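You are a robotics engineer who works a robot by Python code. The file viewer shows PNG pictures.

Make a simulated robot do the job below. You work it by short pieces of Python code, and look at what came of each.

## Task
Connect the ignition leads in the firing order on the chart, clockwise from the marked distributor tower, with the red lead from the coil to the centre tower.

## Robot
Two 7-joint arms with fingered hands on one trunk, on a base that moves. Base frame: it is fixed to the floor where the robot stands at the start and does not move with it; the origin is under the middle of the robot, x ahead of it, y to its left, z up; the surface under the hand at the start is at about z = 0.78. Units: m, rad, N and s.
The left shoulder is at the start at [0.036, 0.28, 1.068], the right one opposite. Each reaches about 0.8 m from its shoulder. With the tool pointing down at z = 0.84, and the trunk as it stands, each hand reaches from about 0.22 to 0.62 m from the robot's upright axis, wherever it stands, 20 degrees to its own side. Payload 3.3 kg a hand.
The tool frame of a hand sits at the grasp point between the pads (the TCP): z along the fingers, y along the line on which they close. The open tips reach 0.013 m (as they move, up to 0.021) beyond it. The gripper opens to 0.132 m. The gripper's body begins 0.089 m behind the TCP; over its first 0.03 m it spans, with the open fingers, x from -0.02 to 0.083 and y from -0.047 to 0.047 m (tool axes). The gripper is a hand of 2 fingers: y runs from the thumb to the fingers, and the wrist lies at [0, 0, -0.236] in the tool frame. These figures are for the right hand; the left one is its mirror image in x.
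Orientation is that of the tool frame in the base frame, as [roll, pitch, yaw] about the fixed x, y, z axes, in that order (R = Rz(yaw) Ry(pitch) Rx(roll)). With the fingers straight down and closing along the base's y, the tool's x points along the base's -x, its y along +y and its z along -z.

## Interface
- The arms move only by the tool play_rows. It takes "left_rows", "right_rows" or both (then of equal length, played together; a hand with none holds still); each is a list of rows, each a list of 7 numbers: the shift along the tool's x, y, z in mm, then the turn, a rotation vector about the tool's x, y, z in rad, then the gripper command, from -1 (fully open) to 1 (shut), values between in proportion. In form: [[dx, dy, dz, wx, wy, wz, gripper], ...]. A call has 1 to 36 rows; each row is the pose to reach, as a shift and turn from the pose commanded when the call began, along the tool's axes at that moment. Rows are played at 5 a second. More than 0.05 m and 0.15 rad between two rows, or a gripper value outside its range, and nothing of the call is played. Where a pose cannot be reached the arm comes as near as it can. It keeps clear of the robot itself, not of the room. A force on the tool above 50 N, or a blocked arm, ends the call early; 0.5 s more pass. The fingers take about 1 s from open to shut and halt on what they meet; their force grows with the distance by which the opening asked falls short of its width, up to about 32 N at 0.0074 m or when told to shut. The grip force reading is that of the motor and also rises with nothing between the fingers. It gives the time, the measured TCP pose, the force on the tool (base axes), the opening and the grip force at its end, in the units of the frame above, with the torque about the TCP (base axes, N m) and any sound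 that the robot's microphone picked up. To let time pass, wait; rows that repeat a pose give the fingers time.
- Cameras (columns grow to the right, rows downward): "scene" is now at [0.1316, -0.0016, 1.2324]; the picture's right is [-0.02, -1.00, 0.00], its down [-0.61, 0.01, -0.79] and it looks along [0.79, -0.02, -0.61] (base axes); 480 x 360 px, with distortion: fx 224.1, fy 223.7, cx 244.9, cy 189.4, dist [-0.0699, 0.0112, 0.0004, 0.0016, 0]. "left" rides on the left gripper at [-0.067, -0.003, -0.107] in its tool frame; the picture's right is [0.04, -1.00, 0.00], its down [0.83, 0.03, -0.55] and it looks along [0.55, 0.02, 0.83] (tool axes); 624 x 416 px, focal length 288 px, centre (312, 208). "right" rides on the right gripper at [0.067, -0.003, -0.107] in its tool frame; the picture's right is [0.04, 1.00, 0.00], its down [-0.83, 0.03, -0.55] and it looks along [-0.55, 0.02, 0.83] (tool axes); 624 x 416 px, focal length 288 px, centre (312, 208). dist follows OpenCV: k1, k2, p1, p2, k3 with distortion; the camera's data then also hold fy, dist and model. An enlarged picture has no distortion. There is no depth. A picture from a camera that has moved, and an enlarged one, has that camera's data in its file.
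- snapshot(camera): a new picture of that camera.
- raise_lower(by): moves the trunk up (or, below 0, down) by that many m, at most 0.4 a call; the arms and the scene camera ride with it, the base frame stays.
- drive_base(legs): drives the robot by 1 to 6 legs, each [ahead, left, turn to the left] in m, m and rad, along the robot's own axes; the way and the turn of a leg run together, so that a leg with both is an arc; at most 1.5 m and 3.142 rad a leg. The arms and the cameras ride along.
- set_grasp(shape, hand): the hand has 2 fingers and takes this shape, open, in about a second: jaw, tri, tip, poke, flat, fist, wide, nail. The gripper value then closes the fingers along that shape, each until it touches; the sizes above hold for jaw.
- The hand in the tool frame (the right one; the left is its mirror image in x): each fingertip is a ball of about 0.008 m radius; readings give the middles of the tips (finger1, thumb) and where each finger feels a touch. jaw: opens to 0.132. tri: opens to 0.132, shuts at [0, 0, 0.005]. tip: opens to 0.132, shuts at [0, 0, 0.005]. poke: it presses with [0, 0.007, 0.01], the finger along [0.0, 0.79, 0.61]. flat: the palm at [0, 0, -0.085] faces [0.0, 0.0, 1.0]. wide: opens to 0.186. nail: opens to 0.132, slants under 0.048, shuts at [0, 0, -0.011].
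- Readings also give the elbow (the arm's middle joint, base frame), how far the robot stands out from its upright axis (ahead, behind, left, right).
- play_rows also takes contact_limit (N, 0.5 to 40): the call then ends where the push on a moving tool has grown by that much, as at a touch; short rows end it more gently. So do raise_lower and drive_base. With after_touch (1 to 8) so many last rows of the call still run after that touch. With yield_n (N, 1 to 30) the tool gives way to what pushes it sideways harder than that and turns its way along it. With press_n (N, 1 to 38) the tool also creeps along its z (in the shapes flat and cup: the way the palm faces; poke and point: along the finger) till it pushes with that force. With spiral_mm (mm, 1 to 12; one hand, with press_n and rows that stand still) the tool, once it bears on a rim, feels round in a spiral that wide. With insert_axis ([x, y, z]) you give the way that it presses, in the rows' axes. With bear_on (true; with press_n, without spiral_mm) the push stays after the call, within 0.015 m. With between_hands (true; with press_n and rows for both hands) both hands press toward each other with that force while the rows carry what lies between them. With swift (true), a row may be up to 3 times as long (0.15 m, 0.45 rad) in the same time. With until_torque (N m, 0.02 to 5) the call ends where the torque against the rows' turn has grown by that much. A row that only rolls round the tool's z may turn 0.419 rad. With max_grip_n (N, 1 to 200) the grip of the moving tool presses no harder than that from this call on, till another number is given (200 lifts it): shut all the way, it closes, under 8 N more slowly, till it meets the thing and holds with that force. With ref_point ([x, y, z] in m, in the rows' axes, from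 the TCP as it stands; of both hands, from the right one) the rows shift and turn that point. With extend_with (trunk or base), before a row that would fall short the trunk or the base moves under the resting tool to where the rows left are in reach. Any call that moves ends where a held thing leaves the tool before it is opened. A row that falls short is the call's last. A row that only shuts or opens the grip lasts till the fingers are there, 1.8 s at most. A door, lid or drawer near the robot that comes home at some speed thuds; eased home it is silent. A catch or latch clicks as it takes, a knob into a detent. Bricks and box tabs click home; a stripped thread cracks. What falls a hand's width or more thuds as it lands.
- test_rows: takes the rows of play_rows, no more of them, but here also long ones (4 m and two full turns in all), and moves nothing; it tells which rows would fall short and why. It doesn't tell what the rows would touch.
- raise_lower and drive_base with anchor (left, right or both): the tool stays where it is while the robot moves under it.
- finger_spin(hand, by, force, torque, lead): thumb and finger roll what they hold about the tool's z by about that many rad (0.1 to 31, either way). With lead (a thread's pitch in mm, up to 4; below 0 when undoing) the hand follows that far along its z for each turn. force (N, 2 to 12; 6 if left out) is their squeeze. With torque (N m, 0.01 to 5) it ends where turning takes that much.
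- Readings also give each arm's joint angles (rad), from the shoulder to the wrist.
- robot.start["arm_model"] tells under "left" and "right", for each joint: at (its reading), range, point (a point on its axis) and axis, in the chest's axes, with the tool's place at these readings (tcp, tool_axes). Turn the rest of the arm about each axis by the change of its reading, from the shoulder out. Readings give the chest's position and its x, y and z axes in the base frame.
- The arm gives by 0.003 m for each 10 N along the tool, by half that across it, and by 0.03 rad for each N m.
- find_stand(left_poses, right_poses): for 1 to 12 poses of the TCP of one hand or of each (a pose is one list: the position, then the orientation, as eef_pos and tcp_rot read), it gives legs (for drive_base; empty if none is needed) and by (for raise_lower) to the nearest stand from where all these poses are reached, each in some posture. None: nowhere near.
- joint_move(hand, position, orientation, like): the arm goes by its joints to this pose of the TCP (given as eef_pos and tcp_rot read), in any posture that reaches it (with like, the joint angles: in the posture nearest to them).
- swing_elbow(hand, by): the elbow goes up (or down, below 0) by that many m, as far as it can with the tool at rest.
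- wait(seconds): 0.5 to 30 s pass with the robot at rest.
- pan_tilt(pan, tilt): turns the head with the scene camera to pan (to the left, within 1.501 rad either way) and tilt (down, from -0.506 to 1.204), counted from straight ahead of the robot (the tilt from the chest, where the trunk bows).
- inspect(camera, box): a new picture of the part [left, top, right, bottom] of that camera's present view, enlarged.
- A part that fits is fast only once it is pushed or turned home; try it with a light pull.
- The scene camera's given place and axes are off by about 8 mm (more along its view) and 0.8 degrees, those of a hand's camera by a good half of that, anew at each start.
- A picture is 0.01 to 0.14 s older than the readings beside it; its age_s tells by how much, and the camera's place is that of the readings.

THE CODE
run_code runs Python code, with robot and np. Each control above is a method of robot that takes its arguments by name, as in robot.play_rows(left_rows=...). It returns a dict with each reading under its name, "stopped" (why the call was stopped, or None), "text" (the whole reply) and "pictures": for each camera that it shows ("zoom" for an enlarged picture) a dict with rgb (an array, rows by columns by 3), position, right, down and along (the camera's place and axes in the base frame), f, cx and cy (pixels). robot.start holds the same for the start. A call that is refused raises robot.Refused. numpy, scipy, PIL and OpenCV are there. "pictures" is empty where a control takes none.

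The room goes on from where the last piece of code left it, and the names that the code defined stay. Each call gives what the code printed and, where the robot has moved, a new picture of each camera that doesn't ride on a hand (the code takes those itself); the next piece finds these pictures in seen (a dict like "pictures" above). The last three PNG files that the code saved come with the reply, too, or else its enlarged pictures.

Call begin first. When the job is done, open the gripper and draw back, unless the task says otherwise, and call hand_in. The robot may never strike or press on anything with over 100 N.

Request:
begin()

```text
The code runs in /workdir/runs/start0.
time: 0.0
left_eef_pos: [0.4273, 0.2237, 0.9633]
left_tcp_rot: [3.141, -0.001, 3.139]
left_wrist_force: [-0.1, -0.8, -0.2]
left_ft_torque: [0.02, 0.01, 0.02]
left_opening: 0.1319
left_finger_force: 0.1
left_shape: jaw
left_fingertips: [[-0.0001, 0.0743, 0.0042], [0.0001, -0.0757, 0.0048]]
left_joint angles: [2.395, 0.326, -2.042, 1.484, -1.461, 0.71, -2.114]
left_elbow: [0.2523, 0.3485, 1.2515]
right_eef_pos: [0.3888, -0.1254, 0.9325]
right_tcp_rot: [-3.14, -0.002, 3.141]
right_wrist_force: [-0.4, -0.8, 0.1]
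right_ft_torque: [0.01, -0.01, 0.0]
right_opening: 0.1319
right_finger_force: 0.1
right_shape: jaw
right_fingertips: [[0.0003, 0.0739, 0.0046], [-0.0002, -0.0749, 0.0056]]
right_joint angles: [2.258, 0.183, -1.784, 1.609, -1.461, 0.595, 1.393]
right_elbow: [0.2788, -0.3067, 1.2308]
trunk travel left (down, up): [-0.35, 0.411]
robot x, y, heading: [0.005, -0.0003, 0.0]
stands out: [0.519, 0.28, 0.423, 0.365]
chest position: [0.0185, -0.0003, 1.0699]
chest axes: [[0.9969, 0.0, -0.0785], [0.0, 1.0, -0.0002], [0.0785, 0.0002, 0.9969]]
head pan, tilt: [-0.019, 0.654]
at 0 s; pictures: scene
```

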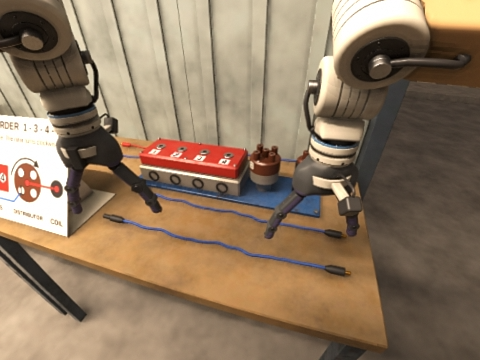

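```python
from PIL import Image
import numpy as np, cv2
print(robot.start.keys())
print(robot.start["arm_model"])
def save(p,name,scale=1):
    im=Image.fromarray(np.asarray(p['rgb']).astype(np.uint8))
    if scale!=1: im=im.resize((int(im.width*scale),int(im.height*scale)),Image.LANCZOS)
    im.save(name)
r=robot.snapshot(camera='left'); print(r.keys()); print({k:v for k,v in r['pictures']['left'].items() if k!='rgb'}); save(r['pictures']['left'],'l.png',1.5)
r=robot.snapshot(camera='right'); save(r['pictures']['right'],'r.png',1.5)
r=robot.inspect(camera='scene',box=[0,90,400,300]); print({k:v for k,v in r['pictures']['zoom'].items() if k!='rgb'}); print(r['pictures']['zoom']['rgb'].shape); save(r['pictures']['zoom'],'z.png')
```

```text
dict_keys(['stopped', 'text', 'time', 'left_eef_pos', 'left_tcp_rot', 'left_wrist_force', 'left_ft_torque', 'left_opening', 'left_finger_force', 'left_shape', 'left_fingertips', 'left_joint angles', 'left_elbow', 'right_eef_pos', 'right_tcp_rot', 'right_wrist_force', 'right_ft_torque', 'right_opening', 'right_finger_force', 'right_shape', 'right_fingertips', 'right_joint angles', 'right_elbow', 'trunk travel left (down, up)', 'robot x, y, heading', 'stands out', 'chest position', 'chest axes', 'head pan, tilt', 'pictures', 'arm_model'])
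{'left': {'at': [2.39407, 0.32585, -2.04116, 1.48405, -1.46049, 0.71122, -2.11429], 'range': [[-1.15192, 2.96706], [-0.40143, 2.56563], [-2.56563, 2.56563], [0.03491, 2.51327], [-1.46608, 1.46608], [-2.00713, 2.00713], [-3.00197, 3.00197]], 'point': [[0.0178, 0.214, -0.0011], [0.0178, 0.28, -0.001], [0.074, 0.308, 0.0598], [0.2199, 0.3493, 0.1989], [0.3516, 0.1993, 0.2114], [0.3953, 0.2232, 0.1611], [0.3997, 0.2232, 0.1063]], 'axis': [[0.0, -1.0, -0.0002], [-0.7348, -0.0001, 0.6783], [-0.6426, -0.32, -0.6962], [0.5566, 0.4295, -0.7111], [-0.5945, -0.392, -0.7021], [-0.5156, 0.8559, -0.0414], [-0.0794, 0.0003, 0.9968]], 'slides': [False, False, False, False, False, False, False], 'tcp': [0.4141, 0.2231, -0.0745], 'tool_axes': [[-0.9968, 0.0, -0.0794], [0.0, 1.0, -0.0003], [0.0794, -0.0003, -0.9968]]}, 'right': {'at': [2.25863, 0.18378, -1.78373, 1.60884, -1.46032, 0.59516, 1.3933], 'range': [[-1.15192, 2.96706], [-0.40143, 2.56563], [-2.56563, 2.56563], [0.03491, 2.51327], [-1.46608, 1.46608], [-2.00713, 2.00713], [-3.00197, 3.00197]], 'point': [[0.0178, -0.2144, -0.0011], [0.0178, -0.2804, -0.0011], [0.0841, -0.2964, 0.0535], [0.2464, -0.3065, 0.1797], [0.3163, -0.1191, 0.1829], [0.3598, -0.1261, 0.1276], [0.3642, -0.1262, 0.0728]], 'axis': [[0.0, -1.0, -0.0002], [0.6365, 0.0002, -0.7713], [0.7583, -0.1829, 0.6258], [-0.5924, 0.2076, 0.7785], [0.7681, -0.1462, 0.6235], [0.1765, 0.9842, 0.0134], [0.0792, -0.0006, -0.9969]], 'slides': [False, False, False, False, False, False, False], 'tcp': [0.3785, -0.1263, -0.108], 'tool_axes': [[-0.9969, 0.0004, -0.0792], [0.0004, 1.0, -0.0006], [0.0792, -0.0006, -0.9969]]}}
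dict_keys(['stopped', 'text', 'taken', 'pictures'])
{'position': array([0.4938, 0.2203, 1.0714]), 'right': array([-4.150e-02, -9.992e-01,  2.000e-04]), 'down': array([-0.8326,  0.0346,  0.5528]), 'along': array([-0.5523,  0.0228, -0.8333]), 'f': 287.8, 'cx': 312.0, 'cy': 208.0, 'age_s': 0.102}
{'position': array([ 0.1316, -0.0016,  1.2324]), 'right': array([-1.900e-02, -9.998e-01,  2.000e-04]), 'down': array([-0.6106,  0.0114, -0.7918]), 'along': array([ 0.7917, -0.0152, -0.6107]), 'f': 248.7, 'cx': 299.9, 'cy': 172.4, 'age_s': 0.08}
(358, 480, 3)
at 0 s; pictures: l.png, r.png, z.png
```

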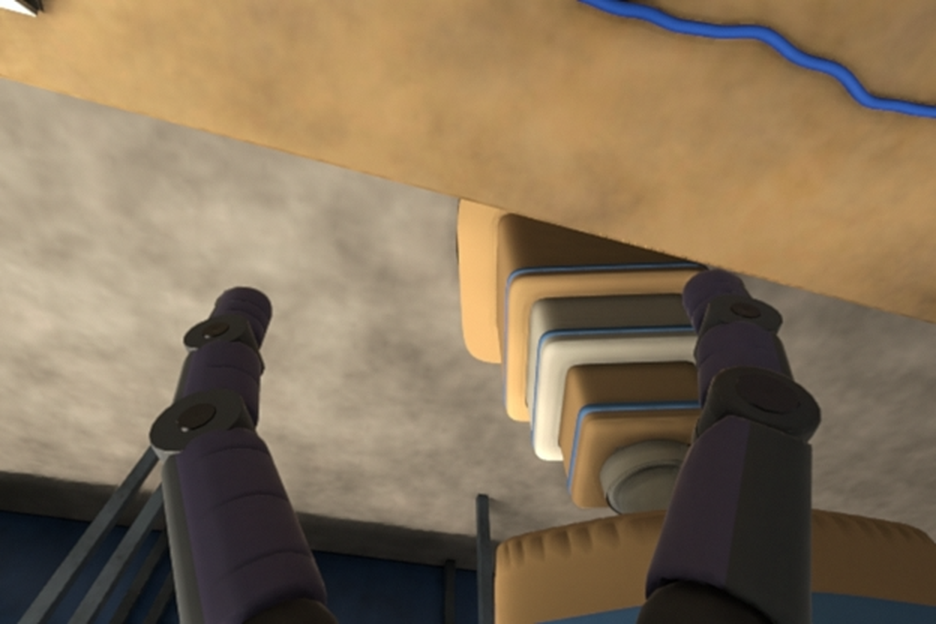

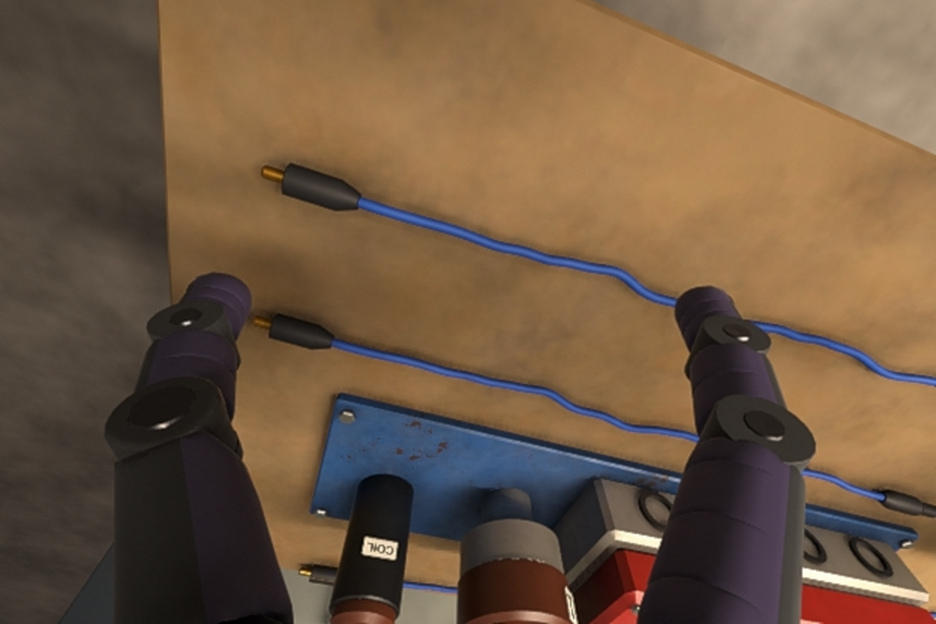

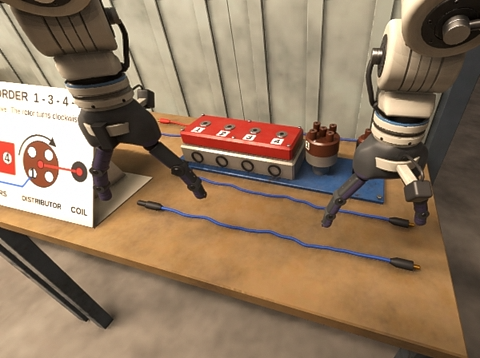

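```python
r=robot.raise_lower(by=0.15); print(r['text'])
r=robot.pan_tilt(pan=0.6,tilt=0.7); print(r['text'])
r=robot.snapshot(camera='scene'); save(r['pictures']['scene'],'s.png',2)
r=robot.snapshot(camera='right'); save(r['pictures']['right'],'r.png',1.5)
```

```text
time: 2.4
left_eef_pos: [0.4277, 0.2245, 1.1123]
left_tcp_rot: [-3.14, -0.001, 3.139]
left_wrist_force: [-0.6, 0.1, -0.3]
left_ft_torque: [0.0, 0.01, -0.02]
left_opening: 0.1319
left_finger_force: 0.1
left_shape: jaw
left_fingertips: [[-0.0001, 0.0743, 0.0042], [0.0001, -0.0757, 0.0048]]
left_joint angles: [2.318, 0.29, -2.068, 1.403, -1.463, 0.721, -2.168]
left_elbow: [0.2447, 0.3411, 1.4011]
right_eef_pos: [0.3905, -0.1263, 1.0831]
right_tcp_rot: [3.141, -0.003, 3.141]
right_wrist_force: [0.4, 0.4, 0.2]
right_ft_torque: [-0.01, 0.0, -0.01]
right_opening: 0.1319
right_finger_force: 0.0
right_shape: jaw
right_fingertips: [[0.0003, 0.0739, 0.0046], [-0.0002, -0.0749, 0.0056]]
right_joint angles: [2.194, 0.161, -1.812, 1.536, -1.463, 0.599, 1.335]
right_elbow: [0.2679, -0.2999, 1.3788]
trunk travel left (down, up): [-0.5, 0.261]
robot x, y, heading: [0.005, -0.0003, 0.0]
stands out: [0.519, 0.28, 0.414, 0.361]
chest position: [0.0065, -0.0001, 1.2211]
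chest axes: [[0.9998, 0.0, -0.0217], [0.0, 1.0, -0.0002], [0.0217, 0.0002, 0.9998]]
head pan, tilt: [-0.019, 0.654]
time: 3.8
left_eef_pos: [0.4271, 0.2214, 1.113]
left_tcp_rot: [-3.14, -0.001, 3.139]
left_wrist_force: [0.7, -0.6, -0.3]
left_ft_torque: [0.03, -0.01, 0.03]
left_opening: 0.1319
left_finger_force: 0.2
left_shape: jaw
left_fingertips: [[-0.0001, 0.0743, 0.0042], [0.0001, -0.0757, 0.0048]]
left_joint angles: [2.32, 0.29, -2.068, 1.401, -1.464, 0.723, -2.169]
left_elbow: [0.2446, 0.3365, 1.4002]
right_eef_pos: [0.3898, -0.126, 1.0836]
right_tcp_rot: [3.141, -0.002, 3.141]
right_wrist_force: [0.3, -0.2, 0.1]
right_ft_torque: [-0.01, -0.03, 0.01]
right_opening: 0.1319
right_finger_force: 0.0
right_shape: jaw
right_fingertips: [[0.0003, 0.0739, 0.0046], [-0.0002, -0.0749, 0.0056]]
right_joint angles: [2.194, 0.161, -1.812, 1.536, -1.463, 0.599, 1.335]
right_elbow: [0.2679, -0.2999, 1.3788]
trunk travel left (down, up): [-0.5, 0.261]
robot x, y, heading: [0.005, -0.0003, 0.0]
stands out: [0.519, 0.28, 0.414, 0.361]
chest position: [0.0064, -0.0001, 1.2212]
chest axes: [[0.9998, 0.0, -0.0216], [0.0, 1.0, -0.0002], [0.0216, 0.0002, 0.9998]]
head pan, tilt: [0.6, 0.698]
at 4 s; pictures: scene, s.png, r.png
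```

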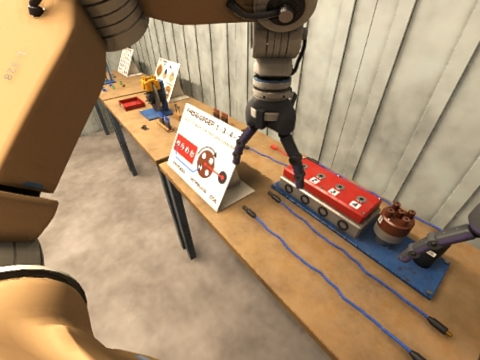

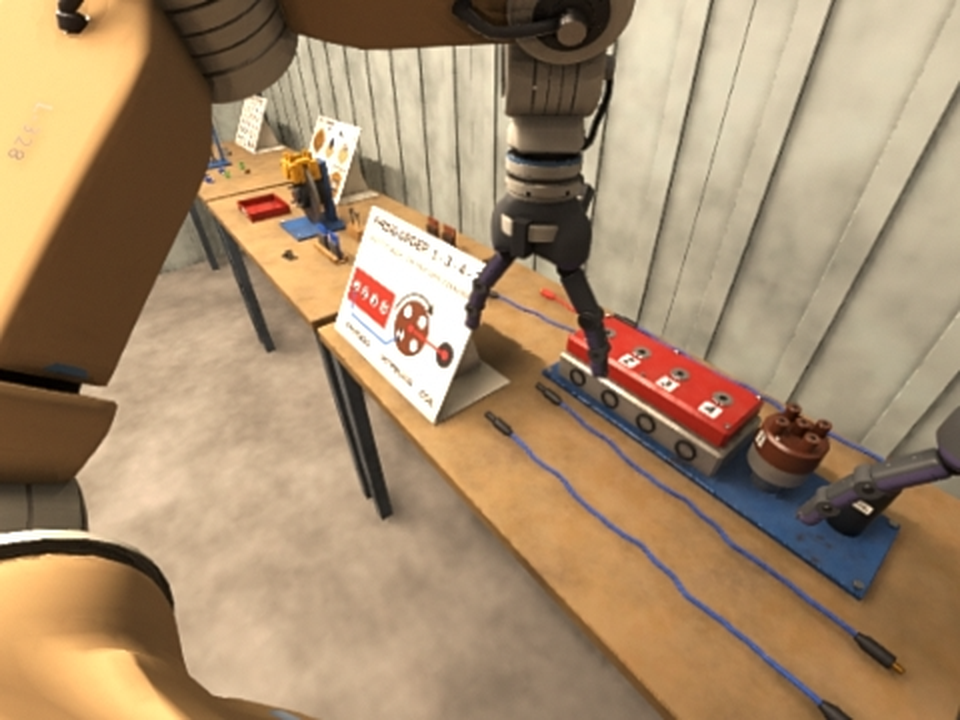

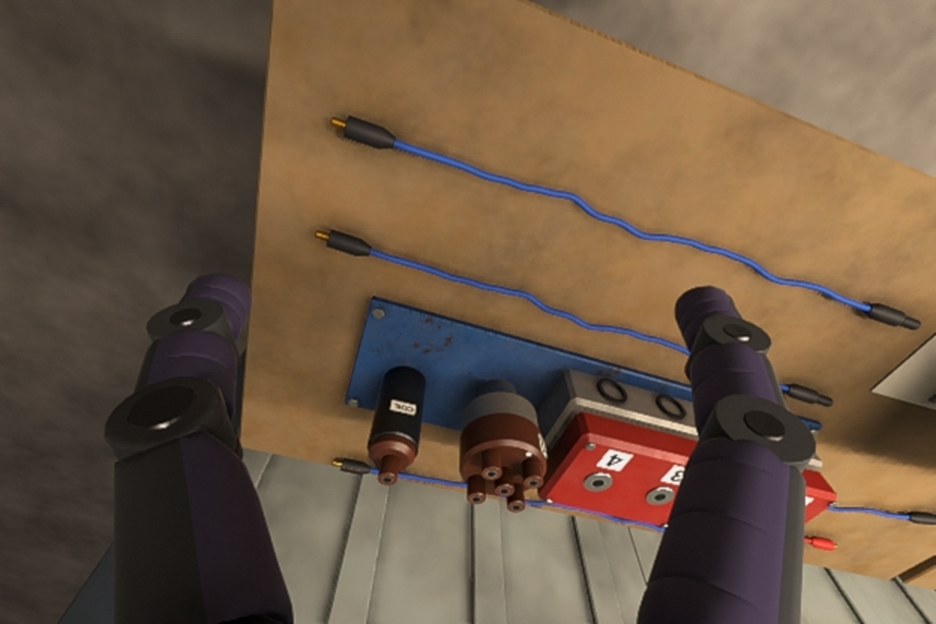

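```python
from scipy.spatial.transform import Rotation as Rot
import math
ST={}
def upd(r):
    for k,v in r.items():
        if k not in('pictures','text'): ST[k]=v
    return r
def state():
    return upd(robot.wait(seconds=0.5))
def Rof(h): return Rot.from_euler('xyz',ST[h+'_tcp_rot']).as_matrix()
def Pof(h): return np.array(ST[h+'_eef_pos'],float)
GR={'left':-1.0,'right':-1.0}
def brief(r,hands=('left','right')):
    s='t=%.1f stopped=%s'%(r.get('time',-1),r.get('stopped'))
    for h in hands:
        s+='\n %s pos %s rot %s F %s T %s open %.4f gf %s'%(h,r[h+'_eef_pos'],r[h+'_tcp_rot'],r[h+'_wrist_force'],r[h+'_ft_torque'],r[h+'_opening'],r[h+'_finger_force'])
    known=('time','left_','right_','trunk travel','robot x','stands out','chest ','head pan')
    for l in r['text'].split('\n'):
        if not l.startswith(known): s+='\n  >> '+l
    print(s)
def rows_to(h,P,R=None,g=None,step=0.03,astep=0.12,nmin=1,hold=0):
    P0=Pof(h);R0=Rof(h)
    if R is None: R=R0
    if g is None: g=GR[h]
    d=R0.T@(np.array(P,float)-P0); w=Rot.from_matrix(R0.T@R).as_rotvec()
    n=max(nmin,int(math.ceil(np.linalg.norm(d)/step)),int(math.ceil(np.linalg.norm(w)/astep)))
    rows=[[*(d*1000*(i+1)/n),*(w*(i+1)/n),g] for i in range(n)]
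    rows+= [rows[-1]]*hold
    return [[float(x) for x in r] for r in rows]
def move(h,P,R=None,g=None,step=0.03,astep=0.12,nmin=1,hold=0,quiet=False,**kw):
    rows=rows_to(h,P,R,g,step,astep,nmin,hold)
    if g is not None: GR[h]=g
    assert len(rows)<=36,len(rows)
    r=upd(robot.play_rows(**{h+'_rows':rows},**kw))
    if not quiet: brief(r,(h,))
    return r
state()
r=move('left',[0.42,0.16,1.17])
print(r['pictures'].keys())
r=robot.inspect(camera='scene',box=[160,90,270,220]); save(r['pictures']['zoom'],'z.png',2)
r=robot.inspect(camera='scene',box=[240,120,480,300]); save(r['pictures']['zoom'],'z2.png',2)
```

```text
t=6.1 stopped=None
 left pos [0.4203, 0.1655, 1.17] rot [3.141, -0.002, 3.139] F [-0.6, 1.4, -1.0] T [-0.02, 0.01, -0.02] open 0.1319 gf 0.0
  >> left joints allow a turn about the tool's z of: [1.222, -5.236]
dict_keys([])
at 6 s; pictures: scene, z.png, z2.png
```

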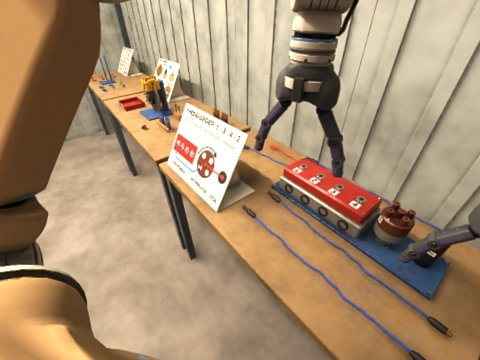

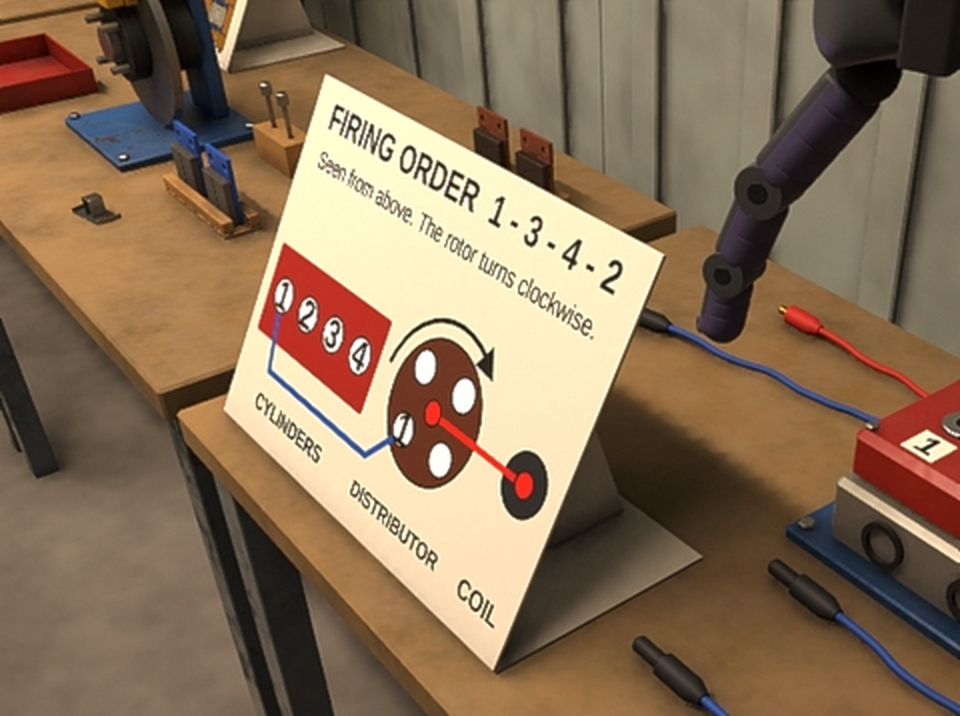

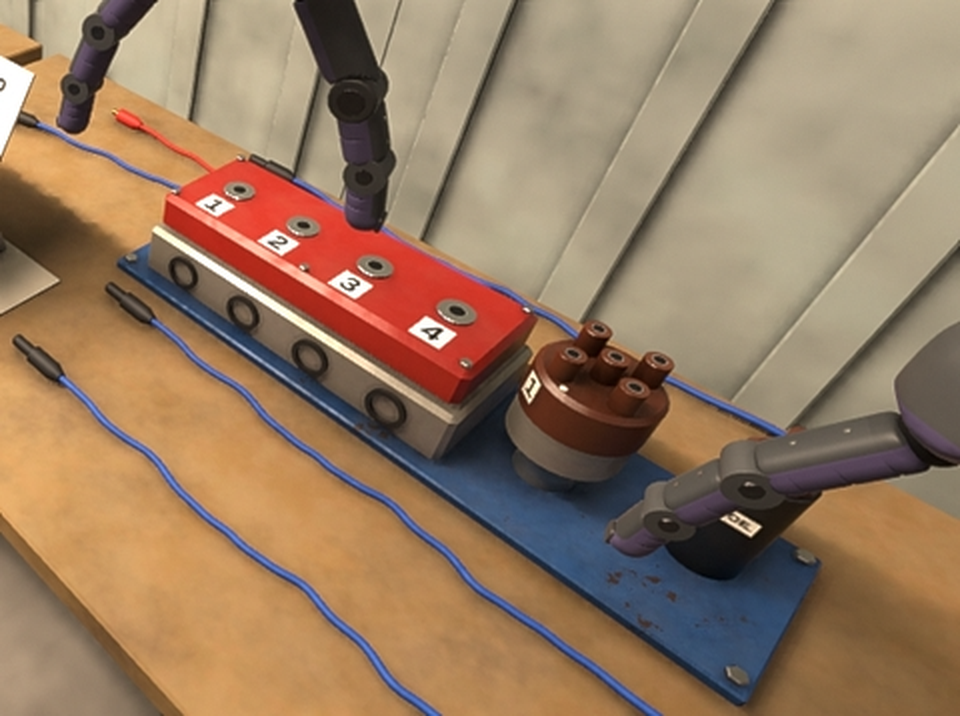

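```python
import time
r=upd(robot.raise_lower(by=0.15)); brief(r)
r=upd(robot.pan_tilt(pan=0.15,tilt=0.85))
r=robot.snapshot(camera='scene'); S1=r['pictures']['scene']; print({k:v for k,v in S1.items() if k!='rgb'})
r=robot.inspect(camera='scene',box=[100,80,400,305]); save(r['pictures']['zoom'],'z.png',2); Z1=r['pictures']['zoom']
r=robot.snapshot(camera='right'); save(r['pictures']['right'],'r.png',1.5); R1=r['pictures']['right']
```

```text
t=8.5 stopped=None
 left pos [0.4191, 0.1617, 1.3198] rot [3.141, -0.001, 3.139] F [1.3, -0.3, -0.5] T [0.01, 0.03, -0.03] open 0.1319 gf 0.1
 right pos [0.389, -0.1261, 1.2331] rot [3.141, -0.003, 3.141] F [0.2, -0.6, -0.1] T [-0.04, 0.0, 0.0] open 0.1319 gf 0.1
{'position': array([0.0976, 0.0129, 1.5154]), 'right': array([ 1.511e-01, -9.885e-01, -3.000e-04]), 'down': array([-0.7438, -0.1135, -0.6587]), 'along': array([ 0.6511,  0.0997, -0.7524]), 'f': 224.1, 'cx': 244.9, 'cy': 189.4, 'fy': 223.7, 'dist': array([-0.0699,  0.0112,  0.0004,  0.0016,  0.    ]), 'model': 'radial', 'age_s': 0.077}
at 10 s; pictures: scene, z.png, r.png
```

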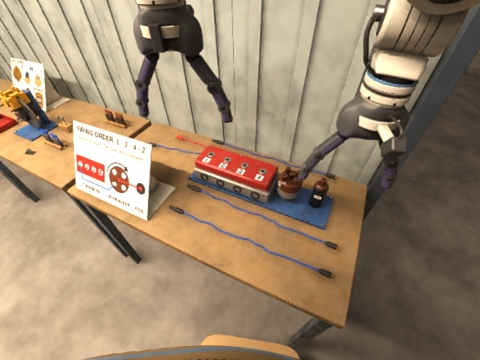

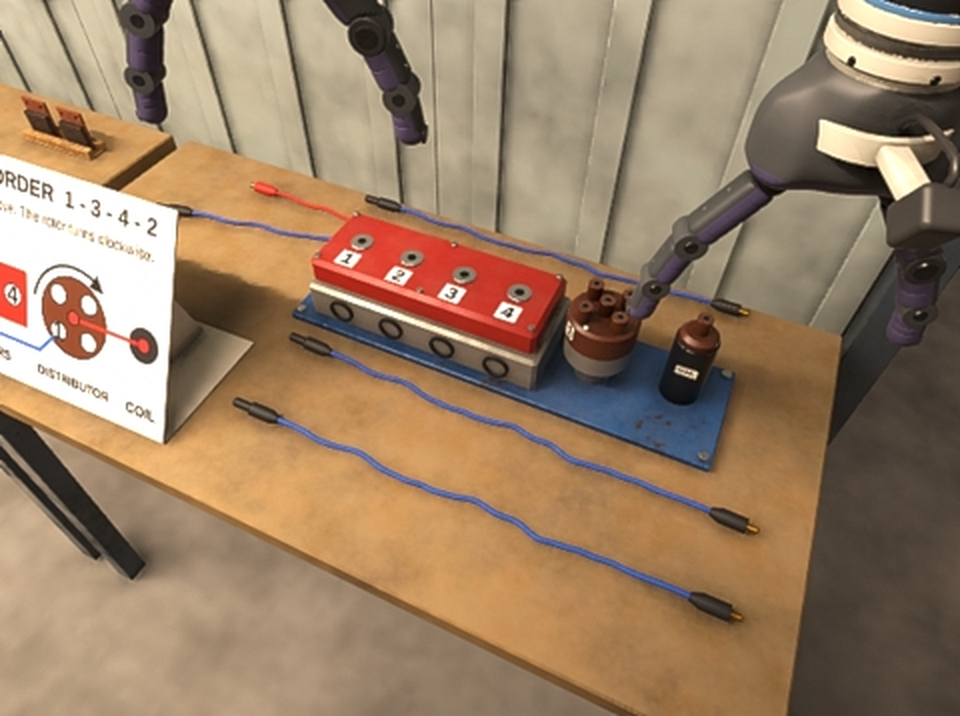

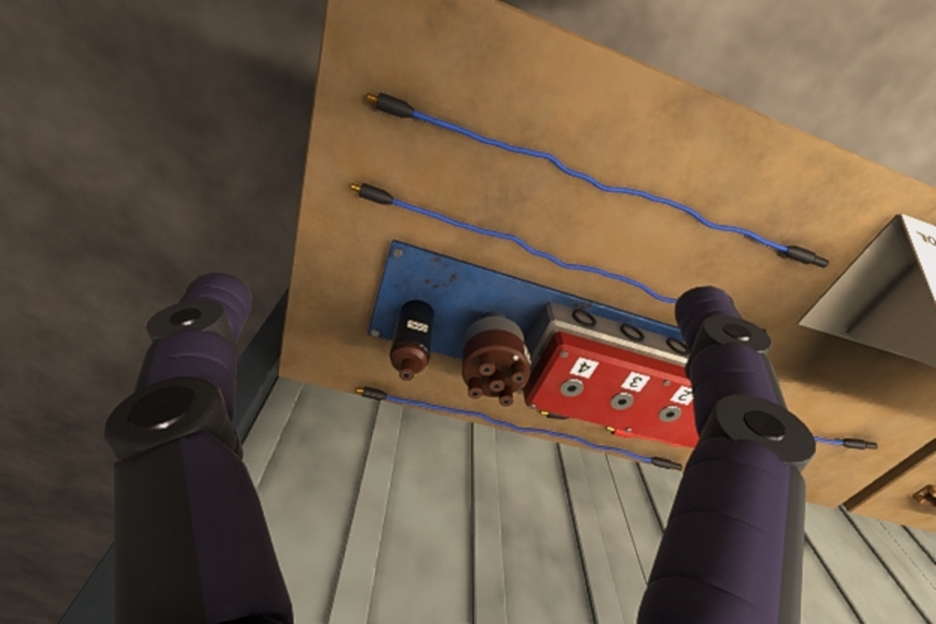

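```python
def ray(p,u,v):
    x=(u-p['cx'])/p['f']; y=(v-p['cy'])/p.get('fy',p['f'])
    if 'dist' in p and p['dist'] is not None and np.any(p['dist']):
        x,y=cv2.undistortPoints(np.array([[[u,v]]],float),np.array([[p['f'],0,p['cx']],[0,p.get('fy',p['f']),p['cy']],[0,0,1]]),np.array(p['dist']))[0,0]
    d=p['right']*x+p['down']*y+p['along']
    return np.array(p['position'],float),d/np.linalg.norm(d)
def onz(p,u,v,z):
    o,d=ray(p,u,v); return o+d*(z-o[2])/d[2]
def proj(p,X):
    X=np.asarray(X,float); d=X-p['position']
    zc=d@p['along']; x=(d@p['right'])/zc; y=(d@p['down'])/zc
    if 'dist' in p and p['dist'] is not None and np.any(p['dist']):
        k1,k2,p1,p2,k3=p['dist']; r2=x*x+y*y; f=1+k1*r2+k2*r2**2+k3*r2**3
        x,y=x*f+2*p1*x*y+p2*(r2+2*x*x), y*f+p1*(r2+2*y*y)+2*p2*x*y
    u=x*p['f']+p['cx']; v=y*p.get('fy',p['f'])+p['cy']
    u=np.where(zc>0.01,u,-1e4)
    return np.stack([u,v],-1)
def tri(obs):
    A=np.zeros((3,3));b=np.zeros(3);L=[]
    for p,u,v in obs:
        o,d=ray(p,u,v); M=np.eye(3)-np.outer(d,d); A+=M; b+=M@o; L.append((o,M))
    X=np.linalg.solve(A,b)
    return X,[round(float(np.linalg.norm(M@(X-o)))*1000,1) for o,M in L]
def ortho(p,z,xr,yr,ppm=1000,grid=0.05,name=None):
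    xs=np.arange(xr[1],xr[0],-1/ppm); ys=np.arange(yr[1],yr[0],-1/ppm)
    X,Y=np.meshgrid(xs,ys,indexing='ij')
    uv=proj(p,np.stack([X,Y,np.full_like(X,z)],-1)).astype(np.float32)
    im=cv2.remap(np.ascontiguousarray(p['rgb']).astype(np.uint8),uv[...,0]-0.5,uv[...,1]-0.5,cv2.INTER_CUBIC)
    if grid:
        ov=im.copy()
        for x in np.arange(math.ceil(xr[0]/grid-1e-6)*grid,xr[1],grid):
            r_=int(round((xr[1]-x)*ppm)); cv2.line(ov,(0,r_),(im.shape[1],r_),(255,255,255),1); cv2.putText(im,'%.3g'%x,(2,r_-2),0,0.4,(255,255,0),1);cv2.putText(ov,'%.3g'%x,(2,r_-2),0,0.4,(255,255,0),1)
        for y in np.arange(math.ceil(yr[0]/grid-1e-6)*grid,yr[1],grid):
            c_=int(round((yr[1]-y)*ppm)); cv2.line(ov,(c_,0),(c_,im.shape[0]),(255,255,255),1); cv2.putText(im,'%.3g'%round(y,4),(c_+2,12),0,0.4,(255,255,0),1);cv2.putText(ov,'%.3g'%round(y,4),(c_+2,12),0,0.4,(255,255,0),1)
        im=cv2.addWeighted(im,0.75,ov,0.25,0)
    if name: Image.fromarray(im).save(name)
    return im
_=ortho(Z1,0.78,(0.2,0.95),(-0.3,0.7),name='o1.png')
_=ortho(R1,0.78,(0.2,0.95),(-0.3,0.7),name='o2.png')
print(tri([(Z1,705/2,316/2),(R1,406/1.5,375/1.5)]))
print(tri([(Z1,519/2,292/2),(R1,571/1.5,387/1.5)]))
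print(tri([(Z1,742/2,618/2),(R1,366/1.5,97/1.5)]))
print(tri([(Z1,749/2,314/2),(R1,357/1.5,390/1.5)]))
```

```text
(array([ 0.71717739, -0.19471326,  0.90706156]), [3.6, 3.6])
(array([0.76008313, 0.03987977, 0.8738478 ]), [2.7, 2.7])
(array([ 0.39780855, -0.24226261,  0.78241417]), [2.9, 2.9])
(array([ 0.87481304, -0.30648338,  0.77137615]), [0.4, 0.4])
at 10 s; pictures: o1.png, o2.png
```

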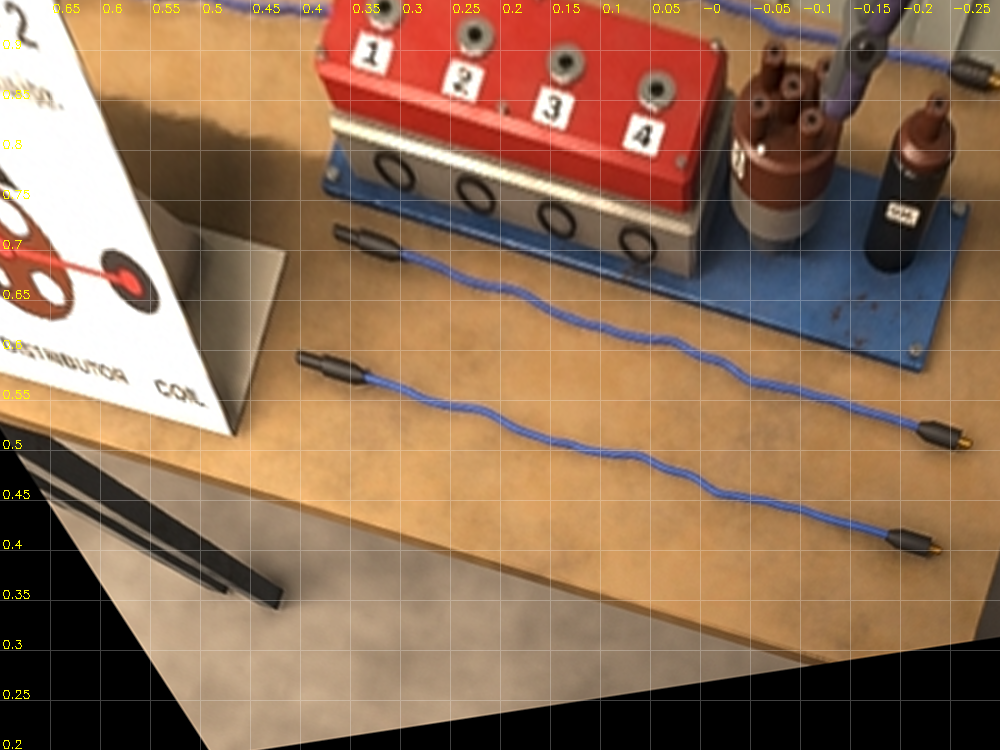

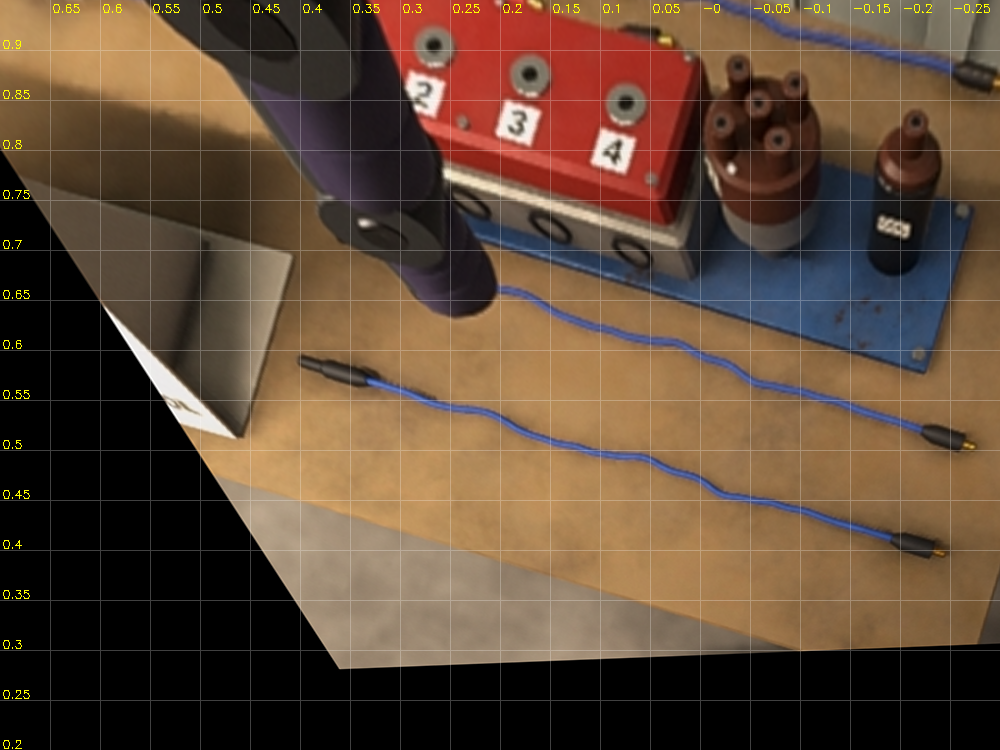

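```python
r=robot.snapshot(camera='left'); L1=r['pictures']['left']; save(L1,'l.png',1.5)
r=upd(robot.raise_lower(by=-0.15)); brief(r)
r=robot.snapshot(camera='left'); L2=r['pictures']['left']; save(L2,'l2.png',1.5)
print(r['text'])
_=ortho(Z1,0.78,(0.55,1.25),(-0.45,0.75),name='o1.png')
```

```text
t=12.2 stopped=None
 left pos [0.4198, 0.162, 1.1713] rot [3.141, -0.001, 3.139] F [-0.6, 0.1, -0.4] T [-0.04, -0.02, -0.01] open 0.1319 gf 0.1
 right pos [0.3891, -0.1262, 1.0834] rot [3.141, -0.002, 3.141] F [-0.2, 0.3, -0.8] T [-0.02, 0.0, -0.01] open 0.1319 gf 0.0
taken
at 12 s; pictures: scene, l.png, l2.png, o1.png
```

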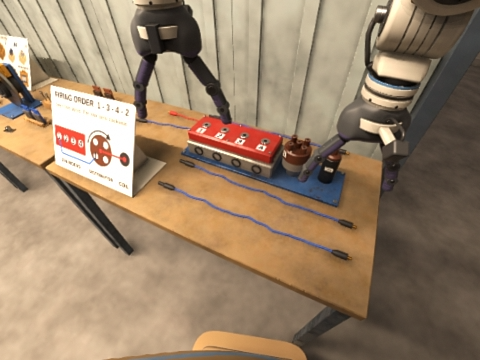

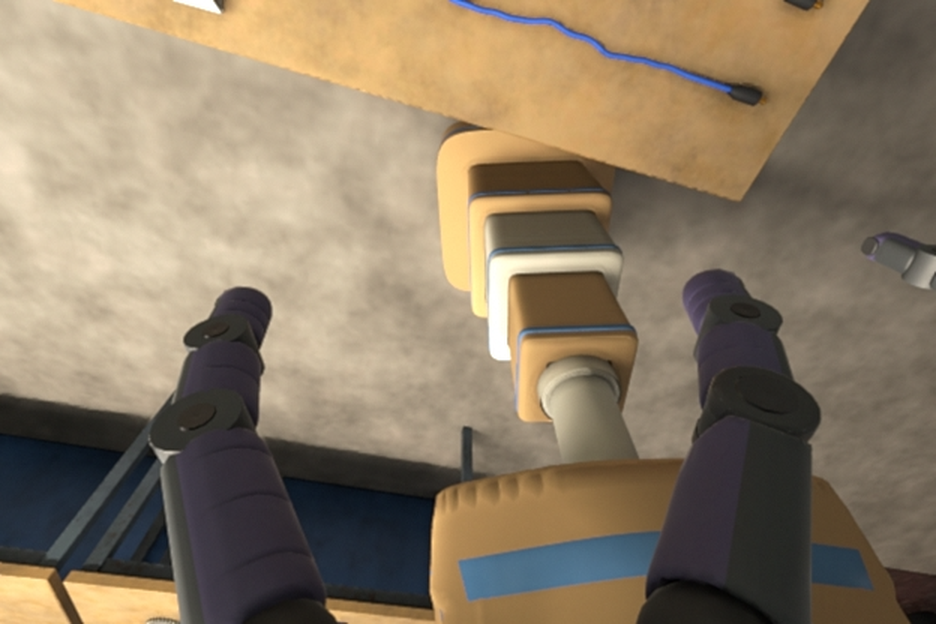

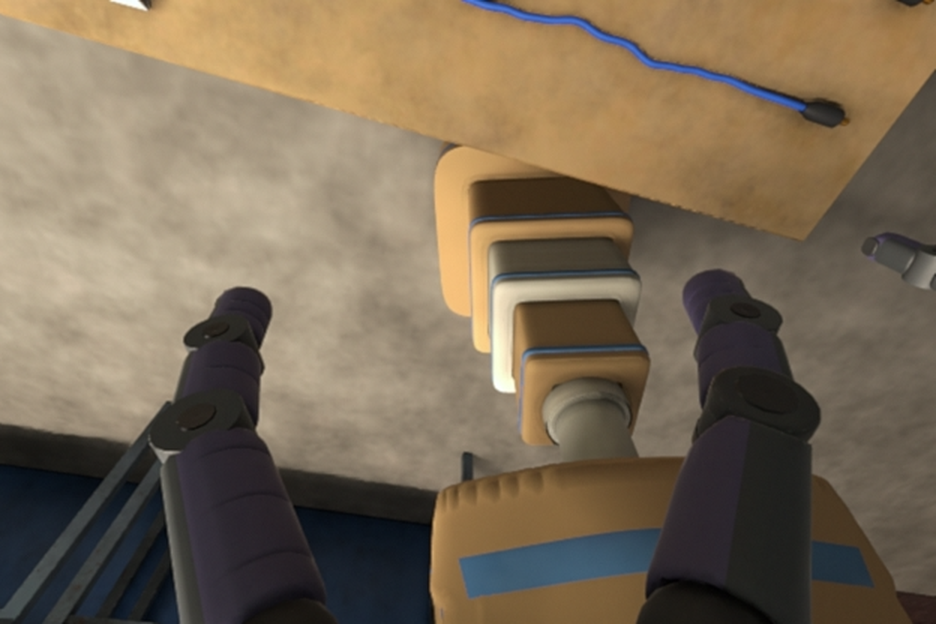

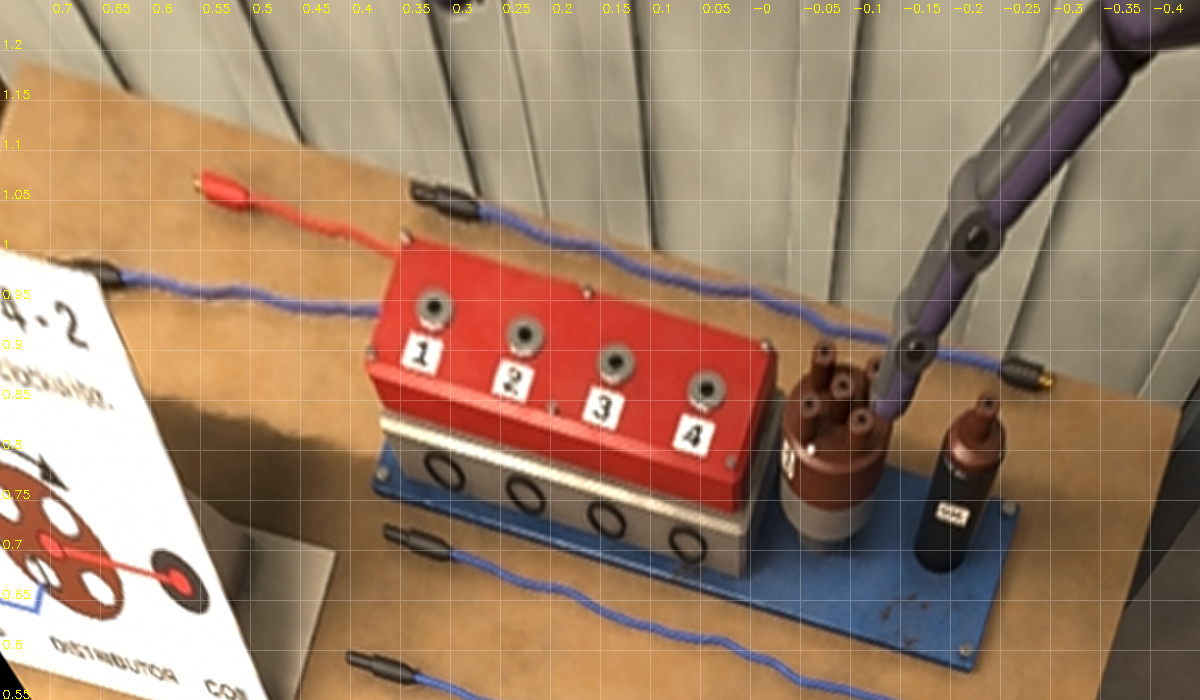

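```python
from scipy.optimize import brentq
for a,b in [((524,354),(650,350)),((491,277),(641,274)),((471,222),(633,219)),((436,165),(640,160))]:
    f=lambda z: onz(L2,a[0]/1.5,a[1]/1.5,z)[1]+onz(L2,b[0]/1.5,b[1]/1.5,z)[1]
    try:
        z=brentq(f,-0.5,1.2); print(onz(L2,a[0]/1.5,a[1]/1.5,z).round(3),onz(L2,b[0]/1.5,b[1]/1.5,z).round(3))
    except Exception as e: print(e)
for p,pts in [(L2,[(0,22),(400,130),(808,238),(936,57)]),(L1,[(140,33),(400,103),(741,199),(868,0)])]:
    E=np.array([onz(p,u/1.5,v/1.5,0.78) for u,v in pts]); print(E.round(3)); d=E[0]-E[2]; print(np.degrees(np.arctan2(d[0],d[1])))
```

```text
[0.079 0.092 0.781] [ 0.079 -0.092  0.781]
[0.112 0.133 0.604] [ 0.107 -0.133  0.604]
[0.15  0.166 0.436] [ 0.142 -0.166  0.436]
[0.206 0.248 0.202] [ 0.197 -0.248  0.202]
[[ 0.507  0.605  0.78 ]
 [ 0.395  0.236  0.78 ]
 [ 0.249 -0.255  0.78 ]
 [ 0.441 -0.305  0.78 ]]
16.691424985559596
[[ 0.493  0.57   0.78 ]
 [ 0.401  0.254  0.78 ]
 [ 0.247 -0.25   0.78 ]
 [ 0.491 -0.328  0.78 ]]
16.721319244239375
at 12 s; pictures: none, as the robot has not moved
```

```python
TH=math.radians(-16.7)
RT=Rot.from_euler('z',TH).as_matrix()   # table axes (u,v,z) in base frame
def B(p): return RT@np.array(p,float)
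def T(p): return RT.T@np.array(p,float)
r=upd(robot.drive_base(legs=[[0,0,TH],[0,0.24,0],[0.135,0,0]])); brief(r); print(r['robot x, y, heading'], T([*r['robot x, y, heading'][:2],0]), r['stands out'])
r=upd(robot.pan_tilt(pan=0.0,tilt=0.8))
r=robot.snapshot(camera='right'); save(r['pictures']['right'],'r.png',1.5); R2=r['pictures']['right']
```

```text
t=16.5 stopped=None
 left pos [0.6478, 0.2286, 1.1689] rot [-3.141, -0.003, 2.846] F [0.0, 1.0, -1.4] T [0.0, -0.02, 0.0] open 0.1319 gf 0.1
 right pos [0.5353, -0.0404, 1.0824] rot [-3.142, -0.004, 2.845] F [0.4, -0.6, 0.0] T [0.0, 0.03, 0.02] open 0.1319 gf 0.1
[0.198, 0.1942, -0.293] [0.13384344 0.24290651 0.        ] [0.511, 0.306, 0.342, 0.362]
at 18 s; pictures: scene, r.png
```

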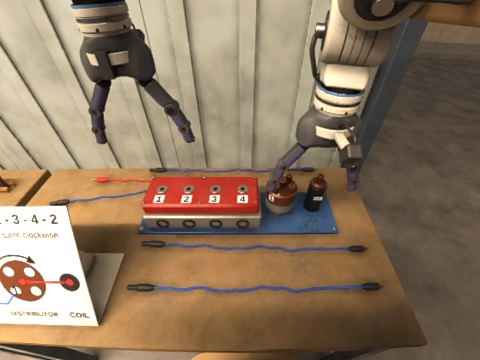

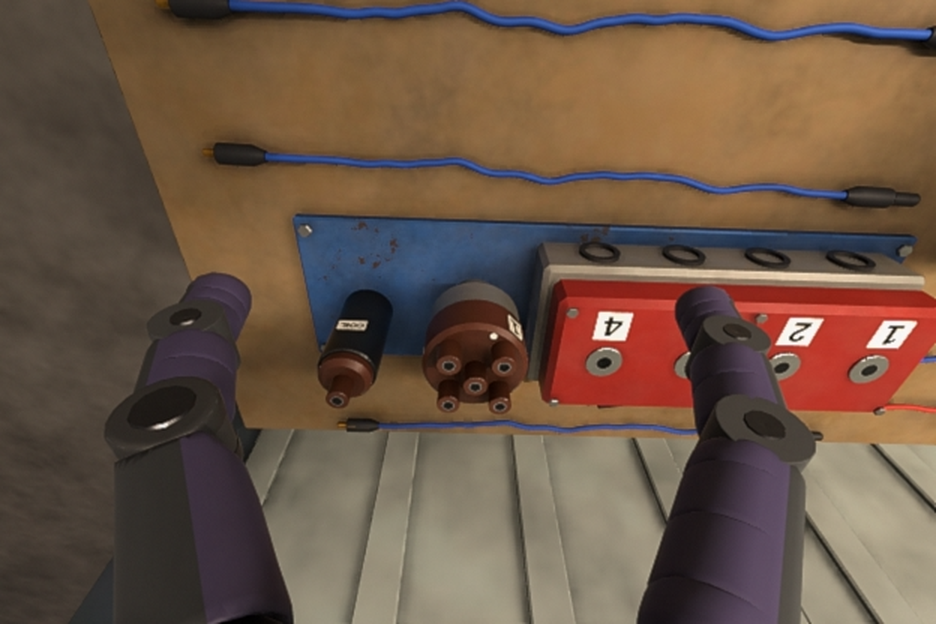

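```python
def cam(p):
    q=dict(p)
    for k in('position','right','down','along'): q[k]=RT.T@np.array(p[k],float)
    return q
def Rof(h): return RT.T@Rot.from_euler('xyz',ST[h+'_tcp_rot']).as_matrix()
def Pof(h): return T(ST[h+'_eef_pos'])
def brief(r,hands=('left','right')):
    s='t=%.1f stopped=%s'%(r.get('time',-1),r.get('stopped'))
    for h in hands:
        R=RT.T@Rot.from_euler('xyz',r[h+'_tcp_rot']).as_matrix()
        s+='\n %s P %s z %s y %s F %s T %s open %.4f gf %s\n    q %s elb %s'%(h,T(r[h+'_eef_pos']).round(4),R[:,2].round(3),R[:,1].round(3),T(r[h+'_wrist_force']).round(1),T(r[h+'_ft_torque']).round(2),r[h+'_opening'],r[h+'_finger_force'],r[h+'_joint angles'],T(r[h+'_elbow']).round(2))
    known=('time','left_','right_','trunk travel','robot x','stands out','chest ','head pan')
    for l in r['text'].split('\n'):
        if not l.startswith(known) or 'touch' in l: s+='\n  >> '+l
    print(s)
def unit(a): a=np.array(a,float); return a/np.linalg.norm(a)
def ori(h,z,camside):
    z=unit(z); c=np.array(camside,float); c=unit(c-z*(c@z))
    x=c if h=='right' else -c
    return np.stack([x,np.cross(z,x),z],1)
def snap(c,name=None,scale=1.5):
    p=cam(robot.snapshot(camera=c)['pictures'][c])
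    if c!='scene': p['P']=Pof(c); p['R']=Rof(c); p['h']=c
    if name: save(p,name,scale)
    return p
def zoom(c,box,name=None,scale=1.5):
    p=cam(robot.inspect(camera=c,box=[int(round(b)) for b in box])['pictures']['zoom'])
    if c!='scene': p['P']=Pof(c); p['R']=Rof(c); p['h']=c
    if name: save(p,name,scale)
    return p
V=[]
V.append(snap('right'))
r=move('right',[0.64,0.115,1.08],hold=2)
V.append(snap('right','a.png'))
r=move('right',[0.70,0.16,1.08],ori('right',[0.3,0,-1],[-1,0,0])@np.eye(3),hold=2)
V.append(snap('right','b.png'))
```

```text
t=19.4 stopped=None
 right P [0.634  0.1138 1.0787] z [-0.004 -0.002 -1.   ] y [ 0.006  1.    -0.002] F [-0.3 -0.3  0.1] T [-0.03 -0.02  0.  ] open 0.1319 gf 0.0
    q [2.171, -0.236, -2.548, 0.803, -1.114, 1.157, 1.023] elb [0.4  0.04 1.35]
  >> right hand out of reach, approached as far as the arm can: row 4 (row 4: joint 3 at its end (1 is at the shoulder); short by 0.005 m and 0.0 rad)
  >> right joints allow a turn about the tool's z of: [0.349, -4.189]
t=20.2 stopped=None
 right P [0.6648 0.1375 1.0814] z [ 0.134 -0.003 -0.991] y [-0.     1.    -0.004] F [ 0.3 -0.6 -0.2] T [-0.05 -0.05  0.  ] open 0.1319 gf 0.0
    q [2.143, -0.272, -2.489, 0.737, -1.091, 1.014, 1.066] elb [0.4  0.06 1.35]
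  >> right hand out of reach, approached as far as the arm can: row 2 (row 2: the arm would meet the robot's body; short by 0.015 m and 0.052 rad)
  >> right joints allow a turn about the tool's z of: [0.0, -4.189]
at 20 s; pictures: scene, a.png, b.png
```

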